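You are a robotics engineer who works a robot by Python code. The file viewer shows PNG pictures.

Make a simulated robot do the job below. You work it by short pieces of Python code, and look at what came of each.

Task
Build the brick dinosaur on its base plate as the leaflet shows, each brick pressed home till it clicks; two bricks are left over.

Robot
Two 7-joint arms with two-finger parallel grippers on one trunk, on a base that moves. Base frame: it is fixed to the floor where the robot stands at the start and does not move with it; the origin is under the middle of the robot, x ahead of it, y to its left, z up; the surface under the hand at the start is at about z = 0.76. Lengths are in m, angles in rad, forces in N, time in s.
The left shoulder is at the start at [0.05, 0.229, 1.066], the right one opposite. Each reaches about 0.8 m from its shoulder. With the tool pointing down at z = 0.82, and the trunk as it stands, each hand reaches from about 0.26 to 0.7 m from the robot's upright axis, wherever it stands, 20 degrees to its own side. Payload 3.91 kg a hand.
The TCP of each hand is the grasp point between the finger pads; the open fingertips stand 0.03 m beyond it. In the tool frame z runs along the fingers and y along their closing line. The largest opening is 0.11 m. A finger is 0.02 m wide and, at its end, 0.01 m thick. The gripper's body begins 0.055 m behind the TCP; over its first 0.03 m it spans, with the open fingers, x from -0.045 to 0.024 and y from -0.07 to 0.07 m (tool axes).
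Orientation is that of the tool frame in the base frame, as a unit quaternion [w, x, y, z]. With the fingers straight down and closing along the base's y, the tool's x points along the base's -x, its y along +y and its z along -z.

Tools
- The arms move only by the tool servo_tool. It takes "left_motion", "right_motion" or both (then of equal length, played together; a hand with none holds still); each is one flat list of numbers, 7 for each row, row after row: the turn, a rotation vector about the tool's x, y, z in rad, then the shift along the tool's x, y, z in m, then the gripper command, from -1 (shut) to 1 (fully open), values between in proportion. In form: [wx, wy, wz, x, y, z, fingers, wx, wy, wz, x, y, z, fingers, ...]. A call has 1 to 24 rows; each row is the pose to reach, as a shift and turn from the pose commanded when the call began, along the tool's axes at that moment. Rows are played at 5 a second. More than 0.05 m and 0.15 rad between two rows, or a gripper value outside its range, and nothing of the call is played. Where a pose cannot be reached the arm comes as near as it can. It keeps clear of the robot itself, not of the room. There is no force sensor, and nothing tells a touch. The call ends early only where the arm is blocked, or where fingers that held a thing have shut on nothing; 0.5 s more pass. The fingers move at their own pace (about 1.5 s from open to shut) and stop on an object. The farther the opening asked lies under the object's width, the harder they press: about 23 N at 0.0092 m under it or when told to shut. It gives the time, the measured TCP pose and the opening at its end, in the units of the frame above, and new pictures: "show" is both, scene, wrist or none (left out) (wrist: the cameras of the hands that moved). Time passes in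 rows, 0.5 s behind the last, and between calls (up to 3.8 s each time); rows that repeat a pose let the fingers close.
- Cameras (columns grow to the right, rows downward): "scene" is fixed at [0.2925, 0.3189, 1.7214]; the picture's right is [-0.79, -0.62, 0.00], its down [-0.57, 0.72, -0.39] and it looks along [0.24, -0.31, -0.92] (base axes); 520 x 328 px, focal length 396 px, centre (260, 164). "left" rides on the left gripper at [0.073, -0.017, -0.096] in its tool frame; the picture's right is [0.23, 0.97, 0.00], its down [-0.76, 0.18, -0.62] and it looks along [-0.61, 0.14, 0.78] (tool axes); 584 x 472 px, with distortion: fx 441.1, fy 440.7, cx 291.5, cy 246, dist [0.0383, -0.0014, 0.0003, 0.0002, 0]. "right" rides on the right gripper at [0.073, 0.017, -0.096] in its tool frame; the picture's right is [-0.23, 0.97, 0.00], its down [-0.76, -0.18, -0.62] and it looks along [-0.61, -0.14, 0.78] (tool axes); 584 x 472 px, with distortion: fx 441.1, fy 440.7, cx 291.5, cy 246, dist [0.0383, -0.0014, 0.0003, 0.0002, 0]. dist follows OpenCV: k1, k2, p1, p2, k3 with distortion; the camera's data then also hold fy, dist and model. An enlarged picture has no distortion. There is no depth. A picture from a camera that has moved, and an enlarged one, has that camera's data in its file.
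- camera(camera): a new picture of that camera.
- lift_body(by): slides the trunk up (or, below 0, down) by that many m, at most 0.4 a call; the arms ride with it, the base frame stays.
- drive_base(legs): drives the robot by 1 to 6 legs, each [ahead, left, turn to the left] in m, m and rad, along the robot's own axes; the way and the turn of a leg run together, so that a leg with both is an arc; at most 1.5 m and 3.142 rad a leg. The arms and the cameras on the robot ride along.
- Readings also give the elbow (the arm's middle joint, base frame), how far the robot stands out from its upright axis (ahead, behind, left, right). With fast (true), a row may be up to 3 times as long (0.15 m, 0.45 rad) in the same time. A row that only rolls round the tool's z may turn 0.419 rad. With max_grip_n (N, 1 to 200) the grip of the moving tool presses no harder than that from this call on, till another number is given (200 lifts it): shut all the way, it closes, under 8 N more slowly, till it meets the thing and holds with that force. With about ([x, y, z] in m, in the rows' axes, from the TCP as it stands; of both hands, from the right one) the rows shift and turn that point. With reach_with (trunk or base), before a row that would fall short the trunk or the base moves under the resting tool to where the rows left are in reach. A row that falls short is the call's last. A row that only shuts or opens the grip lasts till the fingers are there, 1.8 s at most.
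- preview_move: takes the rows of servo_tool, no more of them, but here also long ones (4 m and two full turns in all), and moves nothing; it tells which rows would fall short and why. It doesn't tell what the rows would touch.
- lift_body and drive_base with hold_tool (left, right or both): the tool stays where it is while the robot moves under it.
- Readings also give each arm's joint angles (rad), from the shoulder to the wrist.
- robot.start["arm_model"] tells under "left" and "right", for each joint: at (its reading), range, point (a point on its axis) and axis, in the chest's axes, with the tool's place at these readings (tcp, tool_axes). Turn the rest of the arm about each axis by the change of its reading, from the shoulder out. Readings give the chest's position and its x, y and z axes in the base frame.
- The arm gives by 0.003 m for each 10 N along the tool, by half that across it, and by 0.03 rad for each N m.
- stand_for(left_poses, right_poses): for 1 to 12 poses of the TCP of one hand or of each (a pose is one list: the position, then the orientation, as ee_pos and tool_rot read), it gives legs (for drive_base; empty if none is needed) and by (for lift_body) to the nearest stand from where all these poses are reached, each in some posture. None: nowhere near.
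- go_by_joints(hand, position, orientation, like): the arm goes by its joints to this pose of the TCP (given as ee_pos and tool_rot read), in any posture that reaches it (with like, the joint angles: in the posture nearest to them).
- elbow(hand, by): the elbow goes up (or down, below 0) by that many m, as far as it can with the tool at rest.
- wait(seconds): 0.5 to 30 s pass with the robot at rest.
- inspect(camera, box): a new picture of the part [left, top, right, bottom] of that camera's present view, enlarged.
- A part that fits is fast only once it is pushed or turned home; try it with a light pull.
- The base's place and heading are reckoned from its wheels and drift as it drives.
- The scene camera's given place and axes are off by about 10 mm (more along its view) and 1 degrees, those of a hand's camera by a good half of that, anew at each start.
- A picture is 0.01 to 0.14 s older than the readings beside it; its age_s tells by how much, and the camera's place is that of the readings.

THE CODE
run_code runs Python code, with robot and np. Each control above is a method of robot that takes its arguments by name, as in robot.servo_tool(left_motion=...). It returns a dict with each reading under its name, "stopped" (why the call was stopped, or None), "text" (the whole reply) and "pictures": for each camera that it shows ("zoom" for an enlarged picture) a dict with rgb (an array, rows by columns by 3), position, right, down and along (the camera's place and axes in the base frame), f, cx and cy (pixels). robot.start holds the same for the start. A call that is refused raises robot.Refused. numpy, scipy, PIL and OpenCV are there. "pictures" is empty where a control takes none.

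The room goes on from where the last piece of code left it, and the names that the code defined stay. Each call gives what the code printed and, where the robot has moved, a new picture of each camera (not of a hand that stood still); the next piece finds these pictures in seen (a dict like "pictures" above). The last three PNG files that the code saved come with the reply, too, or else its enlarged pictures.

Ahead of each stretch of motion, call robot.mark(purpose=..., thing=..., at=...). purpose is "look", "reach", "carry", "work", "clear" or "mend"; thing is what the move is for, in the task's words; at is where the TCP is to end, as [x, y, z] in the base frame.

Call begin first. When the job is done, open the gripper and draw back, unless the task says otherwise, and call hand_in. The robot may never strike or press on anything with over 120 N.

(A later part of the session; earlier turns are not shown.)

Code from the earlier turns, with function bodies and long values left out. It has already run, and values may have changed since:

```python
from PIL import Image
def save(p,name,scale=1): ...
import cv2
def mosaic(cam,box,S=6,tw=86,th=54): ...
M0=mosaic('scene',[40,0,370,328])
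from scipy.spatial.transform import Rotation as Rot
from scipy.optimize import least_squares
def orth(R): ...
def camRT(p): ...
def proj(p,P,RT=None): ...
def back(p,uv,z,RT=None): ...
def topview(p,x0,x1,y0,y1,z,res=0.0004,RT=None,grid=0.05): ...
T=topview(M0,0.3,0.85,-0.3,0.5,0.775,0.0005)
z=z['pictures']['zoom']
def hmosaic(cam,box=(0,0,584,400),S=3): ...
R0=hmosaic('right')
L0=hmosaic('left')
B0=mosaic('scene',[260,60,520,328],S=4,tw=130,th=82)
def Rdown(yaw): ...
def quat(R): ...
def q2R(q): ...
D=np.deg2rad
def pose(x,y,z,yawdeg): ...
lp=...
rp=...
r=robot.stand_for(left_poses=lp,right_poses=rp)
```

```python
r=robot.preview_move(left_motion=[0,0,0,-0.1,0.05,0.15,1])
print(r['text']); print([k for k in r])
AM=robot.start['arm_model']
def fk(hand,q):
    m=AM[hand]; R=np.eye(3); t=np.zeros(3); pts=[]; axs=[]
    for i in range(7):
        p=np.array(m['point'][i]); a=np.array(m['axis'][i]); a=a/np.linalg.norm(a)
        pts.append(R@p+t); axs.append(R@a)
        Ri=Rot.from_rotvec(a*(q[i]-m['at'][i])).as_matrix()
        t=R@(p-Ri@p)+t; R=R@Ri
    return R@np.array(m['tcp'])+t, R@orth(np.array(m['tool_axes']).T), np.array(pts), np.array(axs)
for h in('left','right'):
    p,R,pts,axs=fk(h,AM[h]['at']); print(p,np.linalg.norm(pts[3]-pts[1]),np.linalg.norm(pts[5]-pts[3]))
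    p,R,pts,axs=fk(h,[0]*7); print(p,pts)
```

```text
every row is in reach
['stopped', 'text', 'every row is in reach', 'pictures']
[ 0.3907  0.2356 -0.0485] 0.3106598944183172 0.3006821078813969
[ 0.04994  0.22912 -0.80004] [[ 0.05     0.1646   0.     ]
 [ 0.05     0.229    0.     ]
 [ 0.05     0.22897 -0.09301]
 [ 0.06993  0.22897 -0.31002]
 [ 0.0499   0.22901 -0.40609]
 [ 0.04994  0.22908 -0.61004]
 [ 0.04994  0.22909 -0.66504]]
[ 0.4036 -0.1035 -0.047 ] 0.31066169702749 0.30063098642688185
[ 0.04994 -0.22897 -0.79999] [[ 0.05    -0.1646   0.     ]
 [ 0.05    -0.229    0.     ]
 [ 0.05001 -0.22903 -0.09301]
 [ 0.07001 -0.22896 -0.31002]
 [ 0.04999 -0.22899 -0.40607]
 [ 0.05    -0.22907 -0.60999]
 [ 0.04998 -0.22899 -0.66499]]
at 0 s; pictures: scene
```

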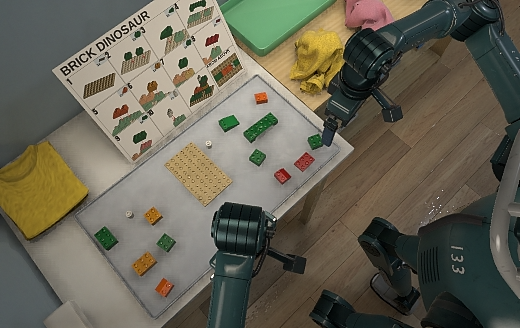

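```python
Z0={h:fk(h,[0]*7) for h in('left','right')}
for h in Z0: print(h,np.round(Z0[h][3],2).tolist(),np.round(Z0[h][1],2).tolist())
SW=np.deg2rad(np.arange(0,121,3))
def ik_all(hand,p,R,sw=SW):
    # p,R in chest frame; swivel 0 = elbow down, 90 = elbow outward
    p0,R0_,pts,axs=Z0[hand]; S=pts[1]; sg=1 if hand=='left' else -1
    W=p-0.19*R[:,2]; v=W-S; d=np.linalg.norm(v); a=0.31066;b=0.30066
    if d>0.609: return None
    u=v/d; x=(a*a-b*b+d*d)/(2*d); r=np.sqrt(a*a-x*x)
    dn=np.array([0,0,-1.]); dn=dn-u*(dn@u); dn/=np.linalg.norm(dn); ou=np.cross(u,dn)*sg
    q4=np.pi-np.arccos((a*a+b*b-d*d)/(2*a*b))+np.arctan(.02/.31)+np.arctan(.02/.3)
    R4=Rot.from_rotvec(axs[3]*q4).as_matrix()
    e0=pts[3]-S; w0=e0+R4@(pts[5]-pts[3])
    def fr(e,w):
        A=w/np.linalg.norm(w,axis=-1,keepdims=True); B=e-A*(e*A).sum(-1,keepdims=True); B/=np.linalg.norm(B,axis=-1,keepdims=True); return np.stack([A,B,np.cross(A,B)],-1)
    E=x*u+r*(np.cos(sw)[:,None]*dn+np.sin(sw)[:,None]*ou)
    R3=fr(E,np.tile(v,(len(sw),1)))@fr(e0,w0).T
    ax=np.round(axs); nm=lambda idx:''.join('XYZ'[int(np.argmax(abs(ax[i])))] for i in idx)
    q123=Rot.from_matrix(R3).as_euler(nm([0,1,2]))*ax[:3].sum(1)
    Rw=np.transpose(R3@R4,(0,2,1))@R@R0_.T
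    q567=Rot.from_matrix(Rw).as_euler(nm([4,5,6]))*ax[4:].sum(1)
    fl=q567[:,1]<0
    q567[fl]=q567[fl]*[1,-1,1]+[np.pi,0,np.pi]; q567=(q567+np.pi)%(2*np.pi)-np.pi
    q=np.c_[q123,np.full(len(sw),q4),q567]
    rg=np.array(AM[hand]['range']); mg=np.minimum(q-rg[:,0],rg[:,1]-q).min(1)
    return q,mg,E+S,d
def walld(P): # distance from the wall
    n=np.array([-0.168,-0.986]); return (np.asarray(P)[...,:2]-[0.423,0.6026])@n
def ikw(hand,stand,x,y,z,yaw):
    bx,by,bh,cz=stand; Rb=Rot.from_euler('z',bh).as_matrix(); c=np.array([bx,by,cz])
    o=ik_all(hand,Rb.T@(np.array([x,y,z])-c),Rb.T@Rdown(D(yaw)))
    if o is None: return None
    return o[0],o[1],o[2]@Rb.T+c,o[3]
for h,pp in(('left',(.39,.2352,1.0176,0)),('right',(.4025,-.1031,1.0198,0))):
    q,mg,E,d=ikw(h,(0,0,0,1.066),*pp); i=np.argmin(abs(q-AM[h]['at']).sum(1)); print(np.rad2deg(SW[i]),q[i],E[i],mg[i],np.rad2deg(SW[np.argmax(mg)]))
LT=[(.715,.382,.80,-8),(.712,.306,.8,10),(.666,.272,.8,-7),(.595,.302,.8,3),(.526,.38,.8,3),(.526,.38,.88,3),(.668,.118,.84,-7),(.668,.118,.9,-7),(.60,.127,.93,-7),(.604,.126,.805,-7)]
RTg=[(.685,.04,.8,-97),(.685,-.045,.8,-110),(.61,-.09,.8,-101),(.66,-.155,.8,-40),(.56,-.012,.8,2),(.456,-.075,.8,-95),(.465,-.145,.8,-28),(.708,.113,.805,-7),(.60,.127,.93,-7),(.61,.118,.94,-97)]
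res=[]
for bx in(.12,.15,.18,.21):
  for by in(-.03,0,.03,.06,.09):
    for bh in(-.15,0,.15):
      for cz in(1.0,1.066,1.12):
        st=(bx,by,bh,cz); m=9; dm=0; wc=9
        for h,Ts in(('left',LT),('right',RTg)):
            for t in Ts:
                o=ikw(h,st,*t)
                if o is None: m=-9;continue
                q,mg,E,d=o; dm=max(dm,d)
                if h=='left': wc=min(wc,walld(E).min())
                if t is not LT[0]: m=min(m,mg.max())
                else: m0=mg.max()
        res.append((*st,m,m0,dm,wc))
res=np.array(res); ok=res[(res[:,4]>0.05)&(res[:,7]>0.075)]
print(np.round(ok[np.argsort(ok[:,6])][:40],3))
```

```text
left [[0.0, -1.0, 0.0], [1.0, 0.0, 0.0], [-0.0, -0.0, 1.0], [0.0, -1.0, -0.0], [-0.0, -0.0, 1.0], [0.0, -1.0, -0.0], [-0.0, -0.0, 1.0]] [[-1.0, -0.0, 0.0], [-0.0, 1.0, 0.0], [-0.0, 0.0, -1.0]]
right [[0.0, -1.0, 0.0], [-1.0, 0.0, 0.0], [-0.0, 0.0, -1.0], [0.0, -1.0, -0.0], [-0.0, -0.0, -1.0], [0.0, -1.0, -0.0], [0.0, 0.0, -1.0]] [[-1.0, -0.0, 0.0], [-0.0, 1.0, 0.0], [-0.0, 0.0, -1.0]]
81.0 [ 1.74703  0.96734 -1.30469  1.97952 -1.30344  1.90246 -2.07086] [0.23793 0.47331 1.10477] 0.1046691829437929 108.0
84.0 [ 1.74408  0.55803 -1.31082  1.84208 -1.32554  1.86478 -1.80146] [ 0.31825 -0.37677  1.11813] 0.14234838744831002 117.0
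[[ 0.18   0.     0.15   1.12   0.086  0.088  0.569  0.092]
 [ 0.21   0.     0.     1.12   0.107  0.126  0.577  0.085]
 [ 0.15   0.     0.15   1.     0.058  0.051  0.579  0.1  ]
 [ 0.15   0.     0.15   1.066  0.099  0.098  0.583  0.1  ]
 [ 0.18  -0.03   0.15   1.12   0.123  0.137  0.587  0.121]
 [ 0.21  -0.03   0.     1.066  0.059  0.05   0.587  0.118]
 [ 0.18   0.     0.     1.     0.082  0.081  0.588  0.09 ]
 [ 0.12   0.03   0.15   1.     0.138  0.081  0.592  0.085]
 [ 0.18   0.     0.     1.066  0.098  0.072  0.592  0.09 ]
 [ 0.15   0.     0.15   1.12   0.175  0.113  0.592  0.101]
 [ 0.12   0.03   0.15   1.066  0.176  0.089  0.597  0.085]
 [ 0.15  -0.03   0.15   1.     0.096  0.104  0.597  0.128]
 [ 0.15  -0.03   0.15   1.066  0.136  0.147  0.601  0.128]
 [ 0.12   0.     0.15   1.     0.162  0.136  0.604  0.11 ]
 [ 0.12   0.03   0.15   1.12   0.248  0.118  0.606  0.086]
 [ 0.12   0.     0.15   1.066  0.14   0.145  0.608  0.11 ]]
at 0 s; pictures: none, as the robot has not moved
```

```python
a=mosaic('scene',[0,170,210,328],S=5,tw=104,th=65); a['rgb']=(255*(a['rgb']/255.)**0.7).astype(np.uint8); save(a,'a.png')
b=mosaic('left',[400,0,584,400],S=3,tw=184,th=150); save(b,'b.png')
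for zz in(0.76,0.85,1.0,1.2): print(zz,back(M0,np.array([[20,1880],[175,1757],[310,1915]])*1.025,zz).round(3).tolist())
print(back(L0,[[1420,1043],[1465,1003],[1675,808],[1740,750]],0.76))
```

```text
0.76 [[0.692, 0.602, 0.76], [0.679, 0.535, 0.76], [0.594, 0.541, 0.76]]
0.85 [[0.654, 0.575, 0.85], [0.643, 0.515, 0.85], [0.566, 0.521, 0.85]]
1.0 [[0.592, 0.531, 1.0], [0.583, 0.481, 1.0], [0.519, 0.486, 1.0]]
1.2 [[0.509, 0.472, 1.2], [0.502, 0.436, 1.2], [0.456, 0.44, 1.2]]
[[0.6993  0.54478 0.76   ]
 [0.67175 0.55044 0.76   ]
 [0.558   0.57069 0.76   ]
 [0.52915 0.57664 0.76   ]]
at 0 s; pictures: a.png, b.png
```

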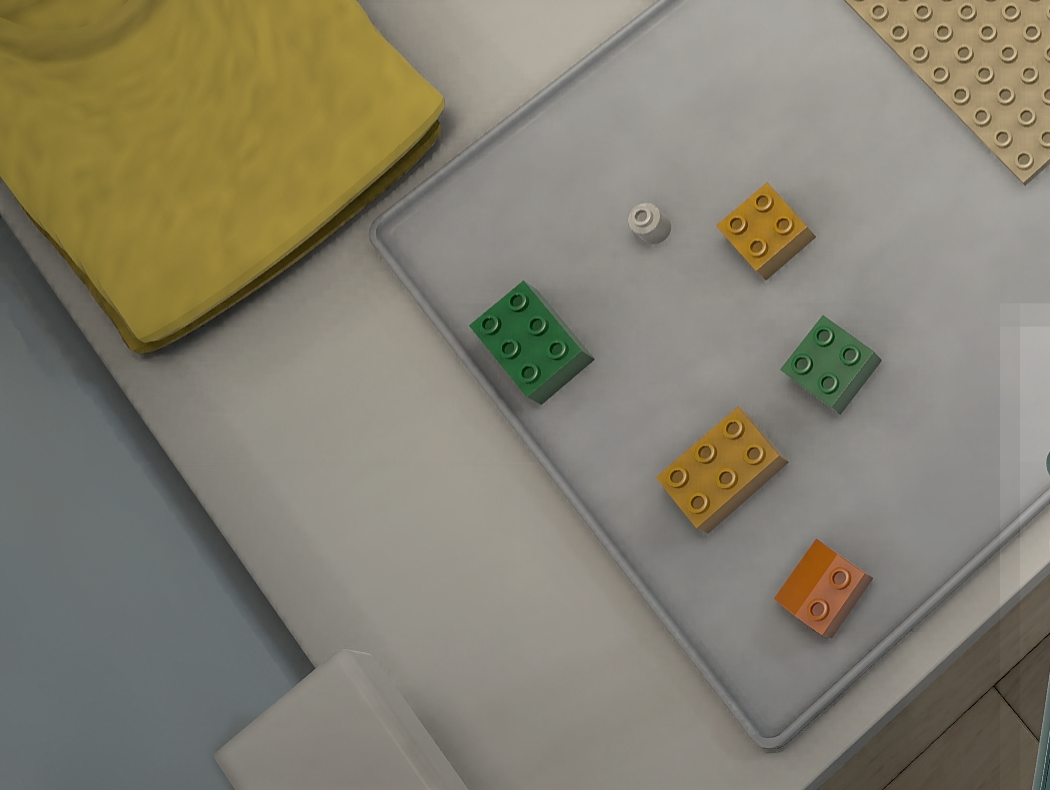

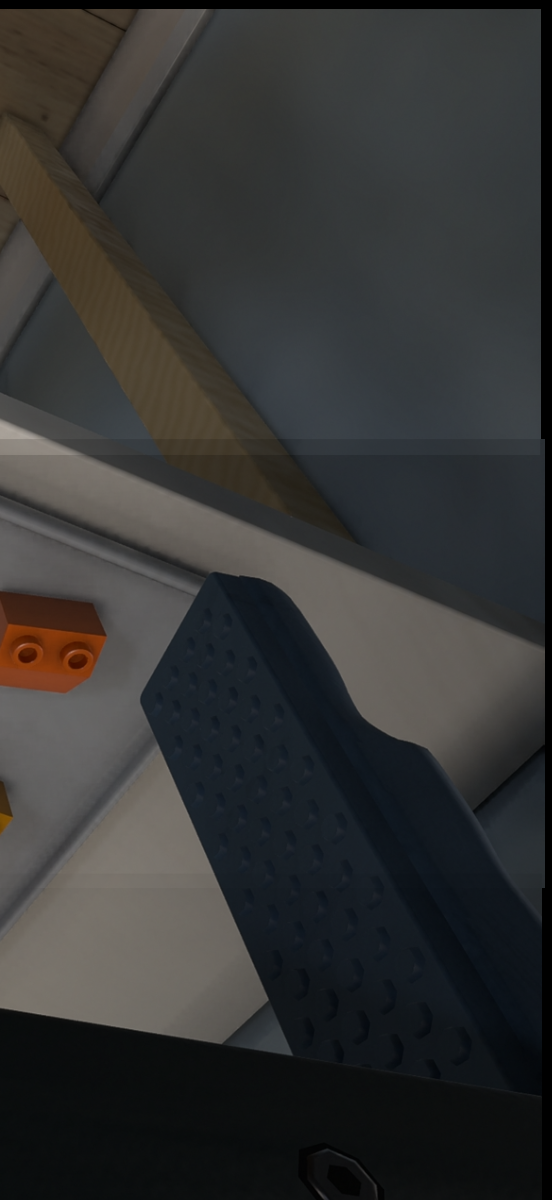

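```python
src=r'''
from scipy.ndimage import map_coordinates, gaussian_filter, gaussian_filter1d
DIM=dict(P=0.016,H=0.0192,HP=0.0064,HB=0.0064,rs=0.0048,ri=0.003,hs=0.0038,gap=0.0002,lip=0.0064,rc=0.0078)
KINDS={'base':(10,6),'b22':(2,2),'b32':(3,2),'p32':(3,2),'s22':(2,2),'s32':(3,2),'arch':(6,2),'cyl':(1,1)}
def height(kind,d=None):
    d=d or DIM
    return {'base':d['HB'],'p32':d['HP']}.get(kind,d['H'])
def studs(kind,d=None):
    d=d or DIM; nx,ny=KINDS[kind]
    return np.array([[(i-(nx-1)/2)*d['P'],(j-(ny-1)/2)*d['P'],height(kind,d)] for i in range(1 if kind[0]=='s' else nx) for j in range(ny)])
def profile(kind,d):
    nx,ny=KINDS[kind]; a=nx*d['P']/2-d['gap']; b=ny*d['P']/2-d['gap']; h=height(kind,d)
    if kind[0]=='s': pr=[(-a,0),(a,0),(a,d['lip']),(-nx*d['P']/2+d['P'],h),(-a,h)]
    else: pr=[(-a,0),(a,0),(a,h),(-a,h)]
    return np.array(pr),b
def prism(pr,b):
    N=[];O=[]
    for i in range(len(pr)):
        e=pr[(i+1)%len(pr)]-pr[i]; n=np.array([e[1],0,-e[0]]); n=n/np.linalg.norm(n); N.append(n); O.append(n[0]*pr[i][0]+n[2]*pr[i][1])
    return np.array(N+[[0,1,0],[0,-1,0]],float),np.array(O+[b,b])
def cylcvx(c,r,h,n=12):
    a=np.arange(n)*2*np.pi/n; N=np.r_[np.c_[np.cos(a),np.sin(a),0*a],[[0,0,1],[0,0,-1]]]
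    return N,np.r_[np.full(n,r),h,0]+N@c
def boxcvx(lo,hi):
    return np.r_[np.eye(3),-np.eye(3)],np.r_[np.array(hi,float),-np.array(lo,float)]
def convexes(kind,d=None):
    d=d or DIM
    if kind=='cyl': C=[cylcvx(np.zeros(3),d['rc']*0.98,d['H'],24)]
    else: C=[prism(*profile(kind,d))]
    return C+[cylcvx(s,d['rs']*0.96,d['hs']) for s in studs(kind,d)]
def xf(C,R,t): return [(N@R.T,O+(N@R.T)@t) for N,O in C]
def samples(kind,cl,d=None):
    # edge samples in the object's frame; cl = camera place in that frame. returns points, tangents, tag (0 body,1 stud rim,2 stud hole,3 stud foot/side,4 bottom edge)
    d=d or DIM; P=[];T=[];G=[]
    def line(a,b,g,n):
        a=np.array(a,float);b=np.array(b,float); s=(np.arange(n)+0.8)/(n+0.6); P.append(a+(b-a)*s[:,None]); T.append(np.tile((b-a)/np.linalg.norm(b-a),(n,1))); G.append(np.full(n,g))
    def arc(c,r,a0,a1,g,n):
        a=a0+(a1-a0)*(np.arange(n)+.5)/n; P.append(c+r*np.c_[np.cos(a),np.sin(a),0*a]); T.append(np.c_[-np.sin(a),np.cos(a),0*a]); G.append(np.full(n,g))
    def cyl(c,r,h,g1,g2,g3,n,nl):
        a=np.arctan2(cl[1]-c[1],cl[0]-c[0]); w=np.arccos(min(1,r/max(1e-6,np.hypot(cl[0]-c[0],cl[1]-c[1])))); up=np.array([0,0,h])
        arc(c+up,r,a,a+2*np.pi,g1,n); arc(c,r,a-w,a+w,g3,n//2)
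        for s in(-1,1):
            o=c+r*np.array([np.cos(a+s*w),np.sin(a+s*w),0]); line(o,o+up,g2,nl)
    nx,ny=KINDS[kind]
    if kind=='cyl': cyl(np.zeros(3),d['rc'],d['H'],0,0,4,48,14)
    else:
        pr,b=profile(kind,d); pr0,b0=profile(kind,DIM)
        for i in range(len(pr)):
            p,q=pr[i],pr[(i+1)%len(pr)]; n=max(3,int(np.linalg.norm(pr0[i]-pr0[(i+1)%len(pr)])/0.0013))
            line([p[0],-b,p[1]],[p[0],b,p[1]],4 if i<2 else 0,12*ny)
            for s in(-b,b):
                if kind=='arch' and i==0:
                    line([p[0],s,0],[p[0]+0.015,s,0],4,10); line([q[0]-0.015,s,0],[q[0],s,0],4,10)
                else: line([p[0],s,p[1]],[q[0],s,q[1]],4 if i==0 else 0,n)
    for s in studs(kind,d):
        cyl(s,d['rs'],d['hs'],1,3,3,20,1); arc(s+[0,0,d['hs']],d['ri'],0,2*np.pi,2,14)
    return np.concatenate(P),np.concatenate(T),np.concatenate(G)
def visible(P,c,C,eps=0.00025):
    vis=np.ones(len(P),bool); Dv=P-c
    for N,O in C:
        den=Dv@N.T; num=(O-eps)-N@c
        with np.errstate(divide='ignore',invalid='ignore'): t=num/den
        t0=np.where(den<0,t,-np.inf).max(1); t1=np.where(den>0,t,np.inf).min(1)
        vis&=~((np.maximum(t0,0)<np.minimum(t1,1)))
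    return vis
def prep(p):
    if 'lin' not in p:
        im=np.sqrt(p['rgb'].astype(np.float32)+4)*16
        p['lin']=cv2.GaussianBlur(im,(0,0),0.8)
    return p['lin']
def edgesearch(p,uv,n,rng,thr=1.0):
    im=prep(p); s=np.arange(-rng-2,rng+2.01,0.5); tt=np.c_[-n[:,1],n[:,0]]; acc=0
    for o in(-2,-1,0,1,2):
        X=(uv[:,None]+s[None,:,None]*n[:,None]+o*tt[:,None]).astype(np.float32)
        acc=acc+cv2.remap(im,X[...,0],X[...,1],cv2.INTER_LINEAR,borderMode=cv2.BORDER_REPLICATE)/5
    g=np.linalg.norm(gaussian_filter1d(acc,1.2,axis=1,order=1)*2,axis=2)
    pk=np.zeros_like(g,bool); pk[:,3:-3]=(g[:,3:-3]>=g[:,2:-4])&(g[:,3:-3]>g[:,4:-2])
    sc=np.where(pk&(g>thr),np.sqrt(g)*np.exp(-0.5*(s/(0.7*rng))**2),0); i=sc.argmax(1).clip(1,len(s)-2); k=np.arange(len(uv))
    a,b,c=g[k,i-1],g[k,i],g[k,i+1]; off=0.5*(a-c)/np.minimum(a-2*b+c,-1e-6)
    return s[i]+0.5*np.clip(off,-1,1), np.where(sc.max(1)>0,b,0)
def measure(p,RT,kind,R,t,C,rng,tags=None,thr=1.0):
    Rc,c=RT; cl=R.T@(c-t); P,T,G=samples(kind,cl); Pw=P@R.T+t
    uv=proj(p,Pw,RT); H,W=p['rgb'].shape[:2]
    ok=(uv[:,0]>20)&(uv[:,0]<W-20)&(uv[:,1]>20)&(uv[:,1]<H-20)&(((Pw-c)@Rc)[:,2]>0.02)
    if tags is not None: ok&=np.isin(G,tags)
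    idx=np.where(ok)[0]
    if len(idx): idx=idx[visible(Pw[idx],c,C)]
    if len(idx)==0: return None
    tv=proj(p,Pw[idx]+1e-4*T[idx]@R.T,RT)-uv[idx]; tv/=np.linalg.norm(tv,axis=1,keepdims=True)+1e-12; n=np.c_[-tv[:,1],tv[:,0]]
    s,g=edgesearch(p,uv[idx],n,rng,thr); k=g>0
    if k.sum()==0: return None
    return dict(idx=idx[k],P=P[idx[k]],G=G[idx[k]],n=n[k],uv=(uv[idx]+s[:,None]*n)[k],w=np.minimum(1,g[k]/5)**.5,cl=cl,s=s[k],nvis=len(idx))
def fingers(width,pad=0.002):
    C=[]
    for s in(-1,1):
        for (z0,z1,th,xw) in((-0.008,0.031,0.013,0.0105),(-0.06,-0.002,0.024,0.012)):
            ys=sorted([s*(width/2-pad*0.5),s*(width/2+th+pad)]); C.append(boxcvx([-xw-pad,ys[0],z0],[xw+pad,ys[1],z1+pad]))
    C.append(boxcvx([-0.05,-0.09,-0.09],[0.026,0.09,-0.052]))
    return C
def Rz(a): return Rot.from_euler('z',a).as_matrix()
def overlay(p,RT,objs,C,name=None,crop=None,scale=1,gamma=0.7):
    im=(255*(p['rgb']/255.)**gamma).astype(np.uint8); o=np.zeros(2)
    if crop is not None:
        crop=[int(max(0,v)) for v in crop]; im=im[crop[1]:crop[3],crop[0]:crop[2]]; o=np.array(crop[:2])
    im=cv2.resize(im,None,fx=scale,fy=scale,interpolation=cv2.INTER_CUBIC)
    for j,(kind,R,t) in enumerate(objs):
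        P,T,G=samples(kind,R.T@(RT[1]-t)); Pw=P@R.T+t; Pw=Pw[((Pw-RT[1])@RT[0])[:,2]>0.02]; Pw=Pw[visible(Pw,RT[1],C)]
        for u in (proj(p,Pw,RT)-o+0.5)*scale-0.5:
            if abs(u).max()<8000: cv2.circle(im,(int(round(u[0]*8)),int(round(u[1]*8))),8,(255,0,255) if j else (0,255,255),-1,cv2.LINE_AA,3)
    if name: Image.fromarray(im).save(name)
    return im
'''
open('vis.py','w').write(src); exec(src)
clM={'base':[(885,846),(748,961),(1102,1057),(965,1182)],'g1':[(1268,889),(1248,916),(1299,908),(1277,935)],'g2':[(1625,797),(1608,839)],
'red':[(1558,906),(1586,929),(1511,954),(1538,978)],'arch':[(1347,673),(1369,695),(1213,774),(1236,797)],'tail':[(1066,708),(1083,734)],'oR':[(1280,571),(1313,566)],'wR':[(987,835)],
'rs':[(1396,1015),(1421,1042)],'g3':[(730,1388),(762,1410),(705,1421),(736,1443)],'y22':[(660,1231),(682,1257),(629,1257),(652,1284)],'y32':[(625,1496),(649,1526),(559,1553),(583,1584)],
'oL':[(749,1672),(724,1708)],'head':[(371,1348),(339,1375),(418,1405),(385,1432)],'wL':[(518,1248)]}
clM={k:np.array(v)*1980/1932 for k,v in clM.items()}
clR={'g2':[(741,381),(817,342)],'red':[(950,296),(945,231),(1074,282),(1073,216)],'rs':[(1324,328),(1336,262)],'g1':[(1277,603),(1335,591),(1272,556),(1331,544)],'arch':[(936,767),(937,726),(1189,764),(1195,724)],'tail':[(1247,918),(1261,885)],'oR':[(900,904),(859,889)],'wR':[(1462,860)]}
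clL={'g3':[(921,800),(931,764),(967,806),(978,770)],'y22':[(794,922),(809,893),(835,934),(851,905)],'y32':[(1079,837),(1101,805),(1160,864),(1184,832)],'oL':[(1227,653),(1277,660)]}
KIND=dict(base='base',g1='b22',g2='b22',red='p32',arch='arch',tail='s32',oR='s22',wR='cyl',rs='s22',g3='b22',y22='b22',y32='b32',oL='s22',head='b32',wL='cyl')
yaw0=dict(base=-7,g1=2,g2=-28,red=-95,arch=-101,tail=-110,oR=-40,wR=0,rs=-101,g3=3,y22=-7,y32=-98,oL=4,head=-8,wL=0)
names=list(KIND); zt=0.762
OBJ={}; corr={}
for k in names:
    S=studs(KIND[k])+[0,0,DIM['hs']]; W=back(M0,clM[k],zt+S[0,2]); Sr=S@Rz(D(yaw0[k])).T
    c=W.mean(0)-Sr.mean(0); OBJ[k]=np.array([c[0],c[1],D(yaw0[k])])
    corr[k]=S[np.linalg.norm(W[:,None]-(Sr+c)[None],axis=2).argmin(1)]
views=[M0,R0,L0]; RT0=[camRT(v) for v in views]
def camadj(RT,x): return Rot.from_rotvec(x[:3]).as_matrix()@RT[0], RT[1]+x[3:6]
def unpack(x): return [camadj(RT0[i],x[6*i:6*i+6]) for i in range(3)], x[18], {k:x[19+3*i:22+3*i] for i,k in enumerate(names)}
pri=np.r_[[.012]*3,[.01]*3,[.007]*3,[.004]*3,[.007]*3,[.004]*3]
def res0(x):
    RTs,zt,O=unpack(x); r=[x[:18]/pri,[O['wR'][2],O['wL'][2]]]
    W=lambda k,P:P@Rz(O[k][2]).T+[O[k][0],O[k][1],zt]
    for v,RT,cl in zip(views,RTs,(clM,clR,clL)):
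        for k in cl: r.append((proj(v,W(k,corr[k]),RT)-cl[k]).ravel())
    r.append(proj(R0,W('base',corr['base'][0]),RTs[1])-[1524,898]); r.append(proj(L0,W('base',corr['base'][3]),RTs[2])-[559,673])
    return np.concatenate(r)
x0=np.r_[np.zeros(18),zt,np.concatenate([OBJ[k] for k in names])]
s=least_squares(res0,x0,x_scale=0.01); xs=s.x; print(np.sqrt(np.mean(s.fun**2)),abs(s.fun).max()); print(xs[:18].reshape(3,6),xs[18])
RTs,zt,OBJ=unpack(xs)
def objl(O,zt): return [(KIND[k],Rz(O[k][2]),np.array([O[k][0],O[k][1],zt])) for k in O]
def cvx(ol): return sum([xf(convexes(k),R,t) for k,R,t in ol],[])
overlay(R0,RTs[1],objl(OBJ,zt),cvx(objl(OBJ,zt)),'a.png',crop=[680,140,1600,960],scale=2); robot.camera(camera='scene');
```

```text
0.5434198535490911 1.783542823954799
[[ 0.00419 -0.00238 -0.0133  -0.00176 -0.00092 -0.00719]
 [-0.00132  0.0099   0.00141  0.0042   0.00647 -0.00598]
 [-0.00801 -0.00318 -0.00119 -0.00392 -0.00632  0.00713]] 0.761633770962619
at 0 s; pictures: a.png
```

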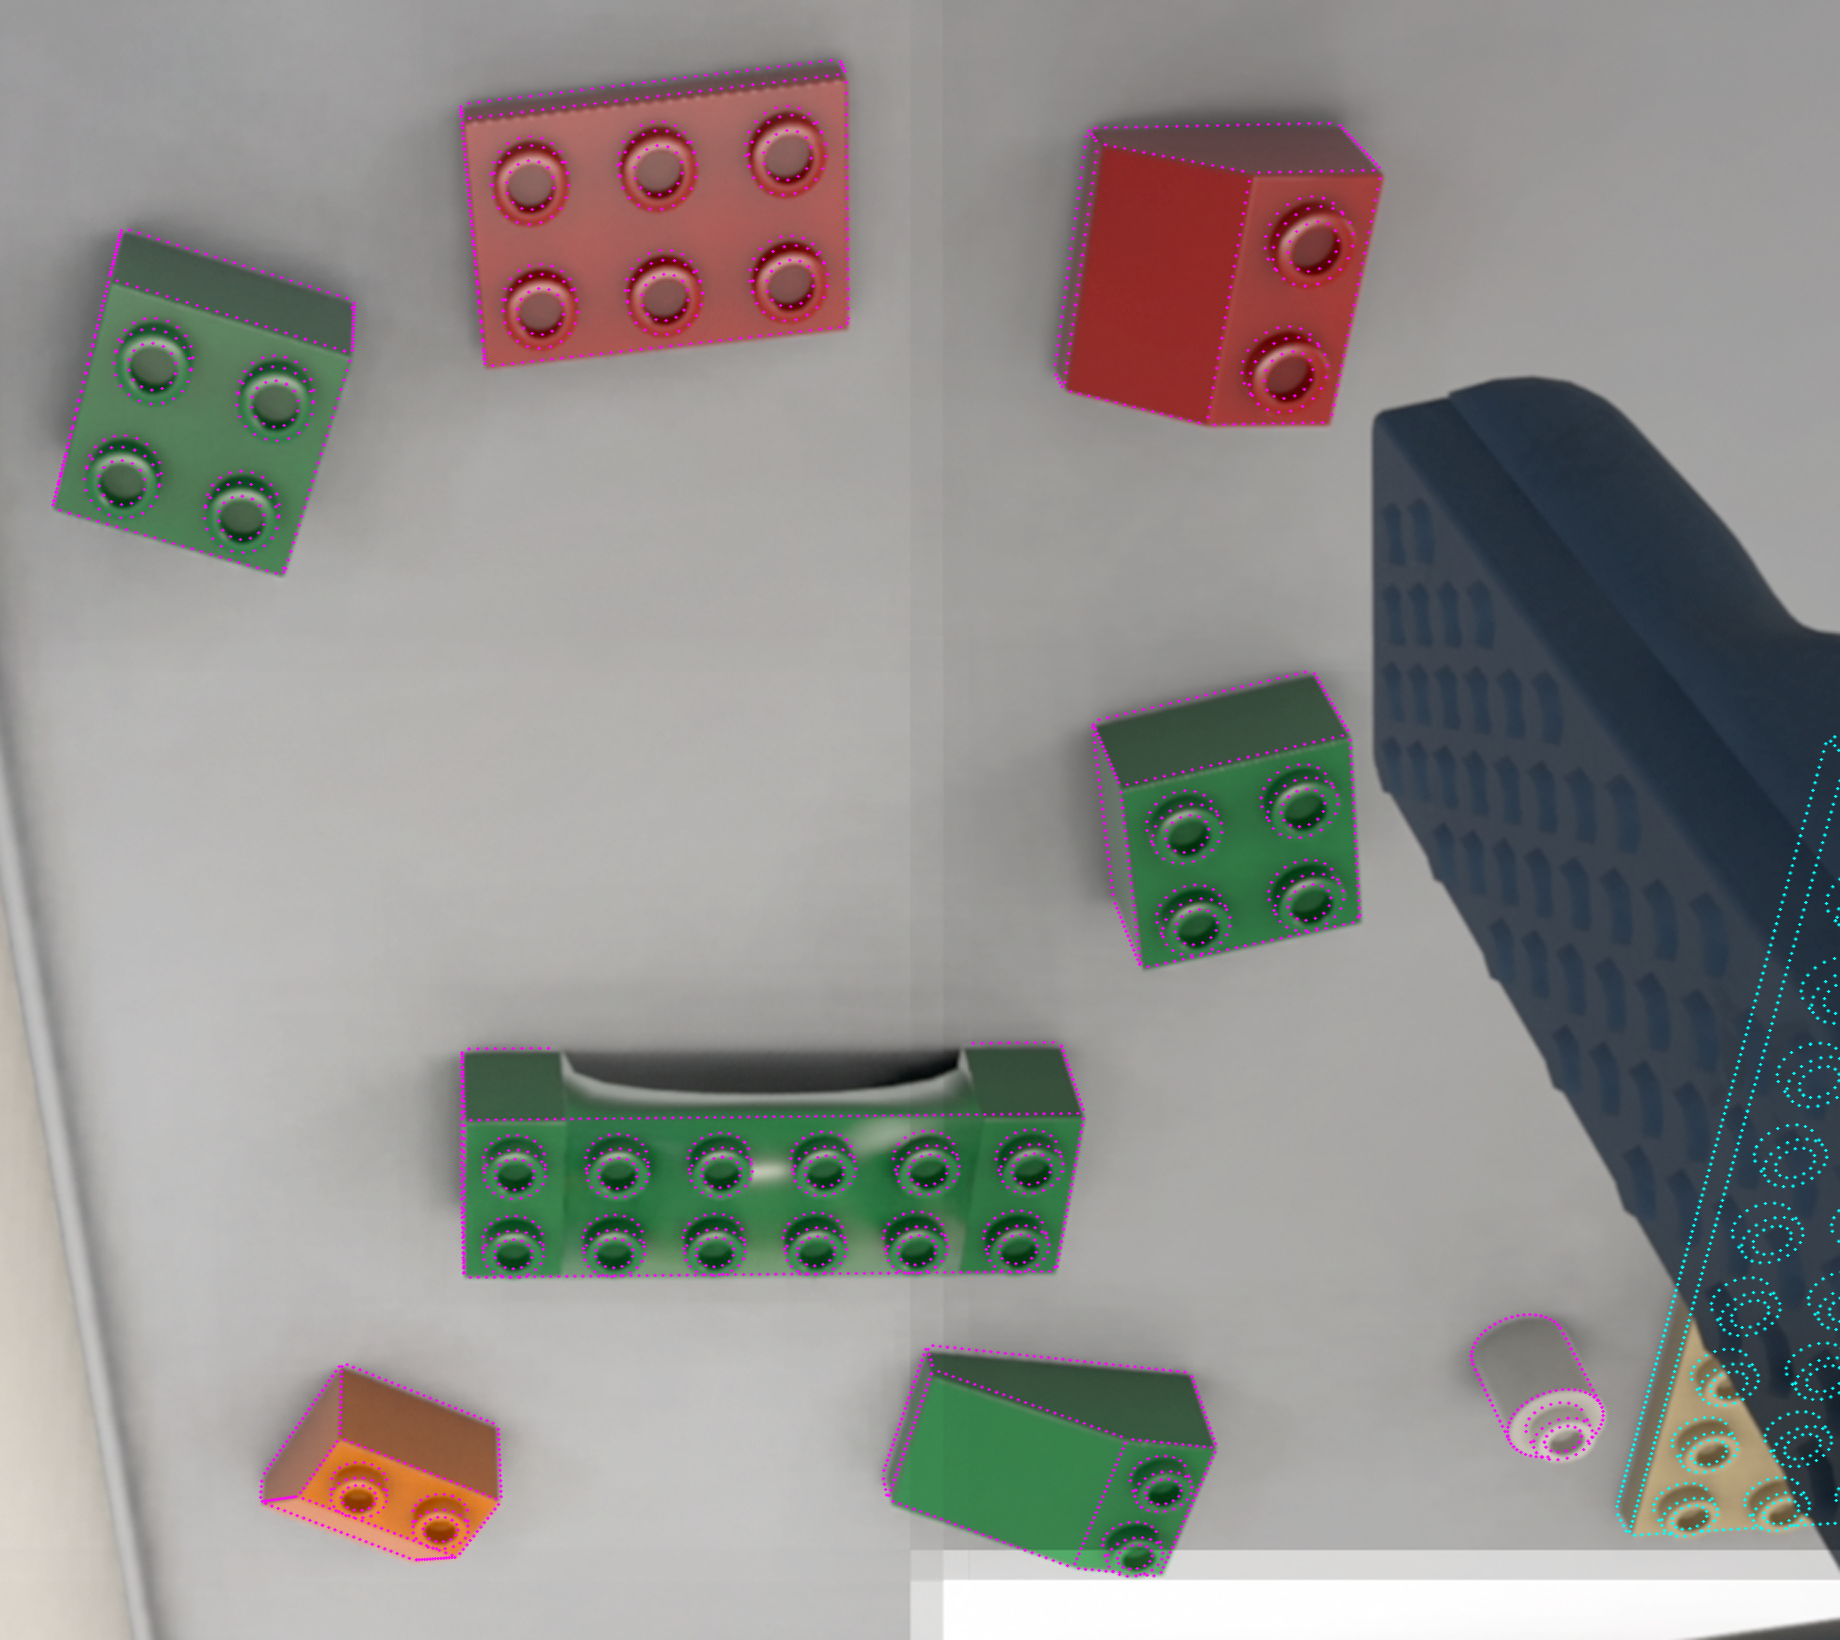

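```python
FC=np.array([[.01,-.055,.03],[-.01,-.055,.03],[.01,.055,.03],[-.01,.055,.03]])
FCuv={'right':np.array([(292,573),(374,714),(1367,346),(1367,524)],float),'left':np.array([(446,363),(442,519),(1412,570),(1339,700)],float)}
T0={h:(q2R(robot.start[h+'_tool_rot']),np.array(robot.start[h+'_ee_pos'])) for h in('left','right')}
def res1(x):
    RTs,zt,O=unpack(x); r=[res0(x)]
    for h,v,RT in(('right',R0,RTs[1]),('left',L0,RTs[2])):
        r.append((proj(v,FC@T0[h][0].T+T0[h][1],RT)-FCuv[h]).ravel()/4)
    return np.concatenate(r)
s=least_squares(res1,xs,x_scale=0.01); xs=s.x; print(np.sqrt(np.mean(s.fun**2)),(s.fun[-16:]*4).round(1)); print(xs[:18].reshape(3,6),xs[18])
RTs,zt,OBJ=unpack(xs)
for k in OBJ: print(k,OBJ[k][:2].round(4),np.rad2deg(OBJ[k][2]).round(1))
X={}
for h,RT in(('right',RTs[1]),('left',RTs[2])):
    X[h]=(T0[h][0].T@RT[0],T0[h][0].T@(RT[1]-T0[h][1])); print(h,X[h][1])
print('wall foot',back(L0,[[1140,358],[1338,10]],0,RTs[2]))
print('table left edge',back(L0,[[1420,1043],[1465,1003],[1675,808],[1740,750]],0.758,RTs[2]))
print('right leg foot',back(B0,[[157,638],[178,659]],0,RTs[0]))
for zz in (0.3,0.4,0.5): print('leg right edge',zz,back(B0,[[265,483],[222,520],[188,542]],zz,RTs[0]).round(3).tolist())
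print('table edge',back(B0,[[377,353],[60,650]],0.758,RTs[0]))
for zz in (0.40,0.45,0.5): print('knee',zz,back(B0,[[392,712],[462,630],[198,1020],[255,920]],zz,RTs[0]).round(3).tolist())
```

```text
0.5587761743522053 [-1.5 -3.8  2.   3.5 -0.4 -3.2 -0.1  4.2  1.4 -2.7  0.6  5.  -0.1 -2.9 -2.4  1. ]
[[ 0.00328 -0.00323 -0.01469 -0.00018 -0.00086 -0.0087 ]
 [-0.00183  0.01008 -0.00019  0.00593  0.00593 -0.00653]
 [-0.00865 -0.00409 -0.00258 -0.00186 -0.0068   0.00584]] 0.7609456580755243
base [0.6513 0.1169] -7.9
g1 [ 0.5541 -0.0081] 2.2
g2 [ 0.46   -0.1369] -30.5
red [ 0.4516 -0.0745] -96.5
arch [ 0.6009 -0.0833] -102.1
tail [ 0.6783 -0.0439] -110.7
oR [ 0.6587 -0.1599] -41.2
wR [0.6788 0.0398] -0.0
rs [ 0.4727 -0.0072] -101.8
g3 [0.592  0.2995] 3.3
y22 [0.6623 0.2705] -8.9
y32 [0.5992 0.3665] -99.4
oL [0.5273 0.3775] 4.5
head [0.7136 0.3788] -8.8
wL [0.7104 0.3021] -0.0
right [ 0.06573  0.02129 -0.0902 ]
left [ 0.07461 -0.02286 -0.10284]
wall foot [[0.71852 0.53703 0.     ]
 [0.42715 0.58684 0.     ]]
table left edge [[0.70686 0.53988 0.758  ]
 [0.67865 0.54557 0.758  ]
 [0.56245 0.56584 0.758  ]
 [0.53304 0.5718  0.758  ]]
right leg foot [[ 0.43906 -0.14895  0.     ]
 [ 0.40699 -0.1435   0.     ]]
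leg right edge 0.3 [[0.419, -0.253, 0.3], [0.43, -0.198, 0.3], [0.443, -0.16, 0.3]]
leg right edge 0.4 [[0.41, -0.213, 0.4], [0.42, -0.161, 0.4], [0.433, -0.126, 0.4]]
leg right edge 0.5 [[0.401, -0.172, 0.5], [0.411, -0.125, 0.5], [0.422, -0.093, 0.5]]
table edge [[ 0.36939 -0.18999  0.758  ]
 [ 0.41732  0.10005  0.758  ]]
knee 0.4 [[0.213, -0.106, 0.4], [0.202, -0.202, 0.4], [0.205, 0.189, 0.4], [0.211, 0.101, 0.4]]
knee 0.45 [[0.216, -0.09, 0.45], [0.206, -0.183, 0.45], [0.208, 0.194, 0.45], [0.214, 0.109, 0.45]]
knee 0.5 [[0.219, -0.074, 0.5], [0.209, -0.163, 0.5], [0.212, 0.199, 0.5], [0.217, 0.117, 0.5]]
at 0 s; pictures: none, as the robot has not moved
```

```python
robot.mark(purpose='reach',thing='bricks and base plate',at=[0.548,-0.037,1.02])
r=robot.drive_base(legs=[[0.135,-0.005,0.15]])
print(r['text']); last=r
```

```text
t: 1.6
left_ee_pos: [0.4885, 0.2969, 1.018]
left_tool_rot: [0.0, -0.076, 0.997, 0.0]
left_width: 0.11
left_joint angles: [1.728, 0.963, -1.281, 1.977, -1.311, 1.915, -2.07]
left_elbow: [0.3044, 0.5088, 1.1013]
right_ee_pos: [0.5527, -0.0368, 1.0192]
right_tool_rot: [0.0, -0.075, 0.997, 0.0]
right_width: 0.1101
right_joint angles: [1.759, 0.562, -1.332, 1.84, -1.319, 1.85, -1.808]
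right_elbow: [0.5057, -0.3214, 1.121]
trunk travel left (down, up): [-0.286, 0.217]
robot x, y, heading: [0.1383, 0.0032, 0.153]
stands out: [0.449, 0.295, 0.54, 0.441]
chest position: [0.1382, 0.0062, 1.0661]
chest axes: [[0.9887, 0.1498, -0.0004], [-0.1498, 0.9887, -0.0001], [0.0004, 0.0001, 1.0]]
at 2 s; pictures: scene, right, left
```

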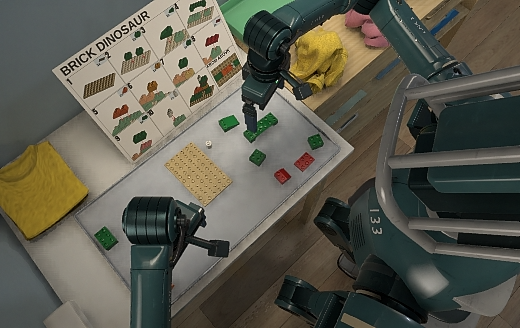

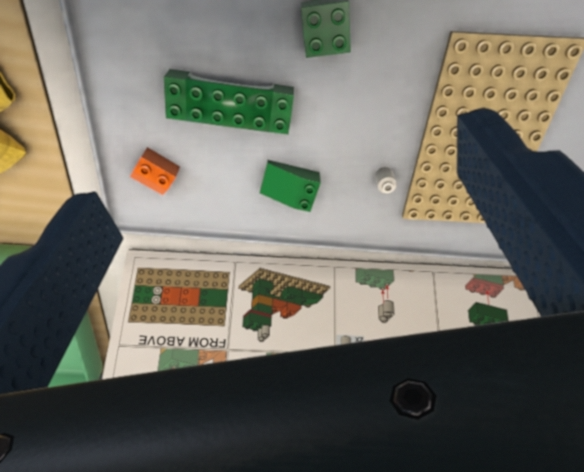

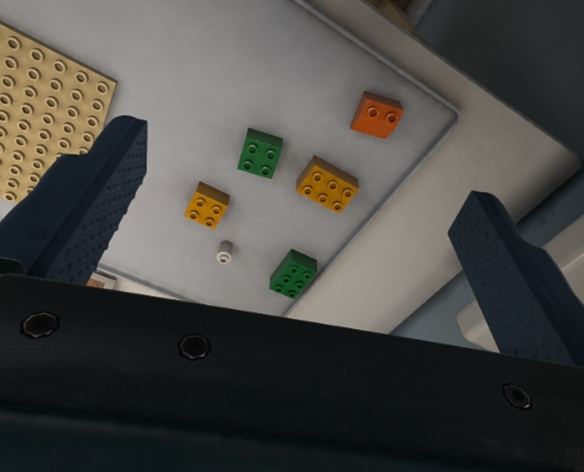

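```python
import time
def mosaic(cam,box,S=6,tw=86,th=54,ov=14):
    l,t,r_,b=[int(v) for v in box]
    f0,cx0,cy0,Ww,Hh=(396.1,260.,164.,520,328) if cam=='scene' else (441.1,291.5,246.,584,472)
    W=int((r_-l)*S);H=int((b-t)*S)
    out=np.zeros((H,W,3),np.float32); wt=np.zeros((H,W),np.float32)
    f=f0*S; cx=(cx0-l)*S; cy=(cy0-t)*S
    nx=max(1,int(np.ceil((r_-l-ov)/(tw-ov)))); ny=max(1,int(np.ceil((b-t-ov)/(th-ov))))
    for y in np.linspace(t,max(t,b-th),ny):
        for x in np.linspace(l,max(l,r_-tw),nx):
            x0=int(min(x,Ww-tw)); y0=int(min(y,Hh-th))
            z=robot.inspect(camera=cam,box=[x0,y0,x0+tw,y0+th])['pictures']['zoom']
            s=f/z['f']; M=np.array([[s,0,cx-s*z['cx']],[0,s,cy-s*z['cy']]]); h_,w_=z['rgb'].shape[:2]
            fe=lambda n:np.minimum(1,np.minimum(np.arange(n)+.2,n-.8-np.arange(n))/(ov*S))
            w=np.outer(fe(h_),fe(w_)).astype(np.float32)
            im=cv2.warpAffine(z['rgb'].astype(np.float32),M,(W,H),flags=cv2.INTER_LINEAR,borderMode=cv2.BORDER_REPLICATE); w=cv2.warpAffine(w,M,(W,H),flags=cv2.INTER_LINEAR)
            out+=im*w[...,None]; wt+=w
    out/=np.maximum(wt,1e-9)[...,None]
    d=dict(z); d.update(rgb=np.clip(out,0,255).astype(np.uint8),f=f,cx=cx,cy=cy)
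    return d
def hmosaic(cam,box=(0,0,584,330),S=3): return mosaic(cam,list(box),S=S,tw=int(584/S),th=int(472/S))
def toolRT(r,h): return q2R(r[h+'_tool_rot']),np.array(r[h+'_ee_pos'])
def mul(A,B): return A[0]@B[0],A[0]@B[1]+A[1]
def inv(A): return A[0].T,-A[0].T@A[1]
t_=time.time(); R1=hmosaic('right'); L1=hmosaic('left'); print(time.time()-t_)
POSE={k:(Rz(OBJ[k][2]),np.array([OBJ[k][0],OBJ[k][1],zt])) for k in OBJ}
def scene_cvx(keys=None): return sum([xf(convexes(KIND[k]),*POSE[k]) for k in (keys or POSE)],[])
def fing_cvx(h,RT,w): return xf(fingers(w),*mul(RT,inv(X[h])))
def ol(keys=None): return [(KIND[k],*POSE[k]) for k in (keys or POSE)]
RTR=mul(toolRT(last,'right'),X['right']); RTL=mul(toolRT(last,'left'),X['left'])
overlay(R1,RTR,ol(),scene_cvx()+fing_cvx('right',RTR,.11),'a.png'); overlay(L1,RTL,ol(),scene_cvx()+fing_cvx('left',RTL,.11),'b.png');
```

```text
18.266380786895752
at 2 s; pictures: a.png, b.png
```

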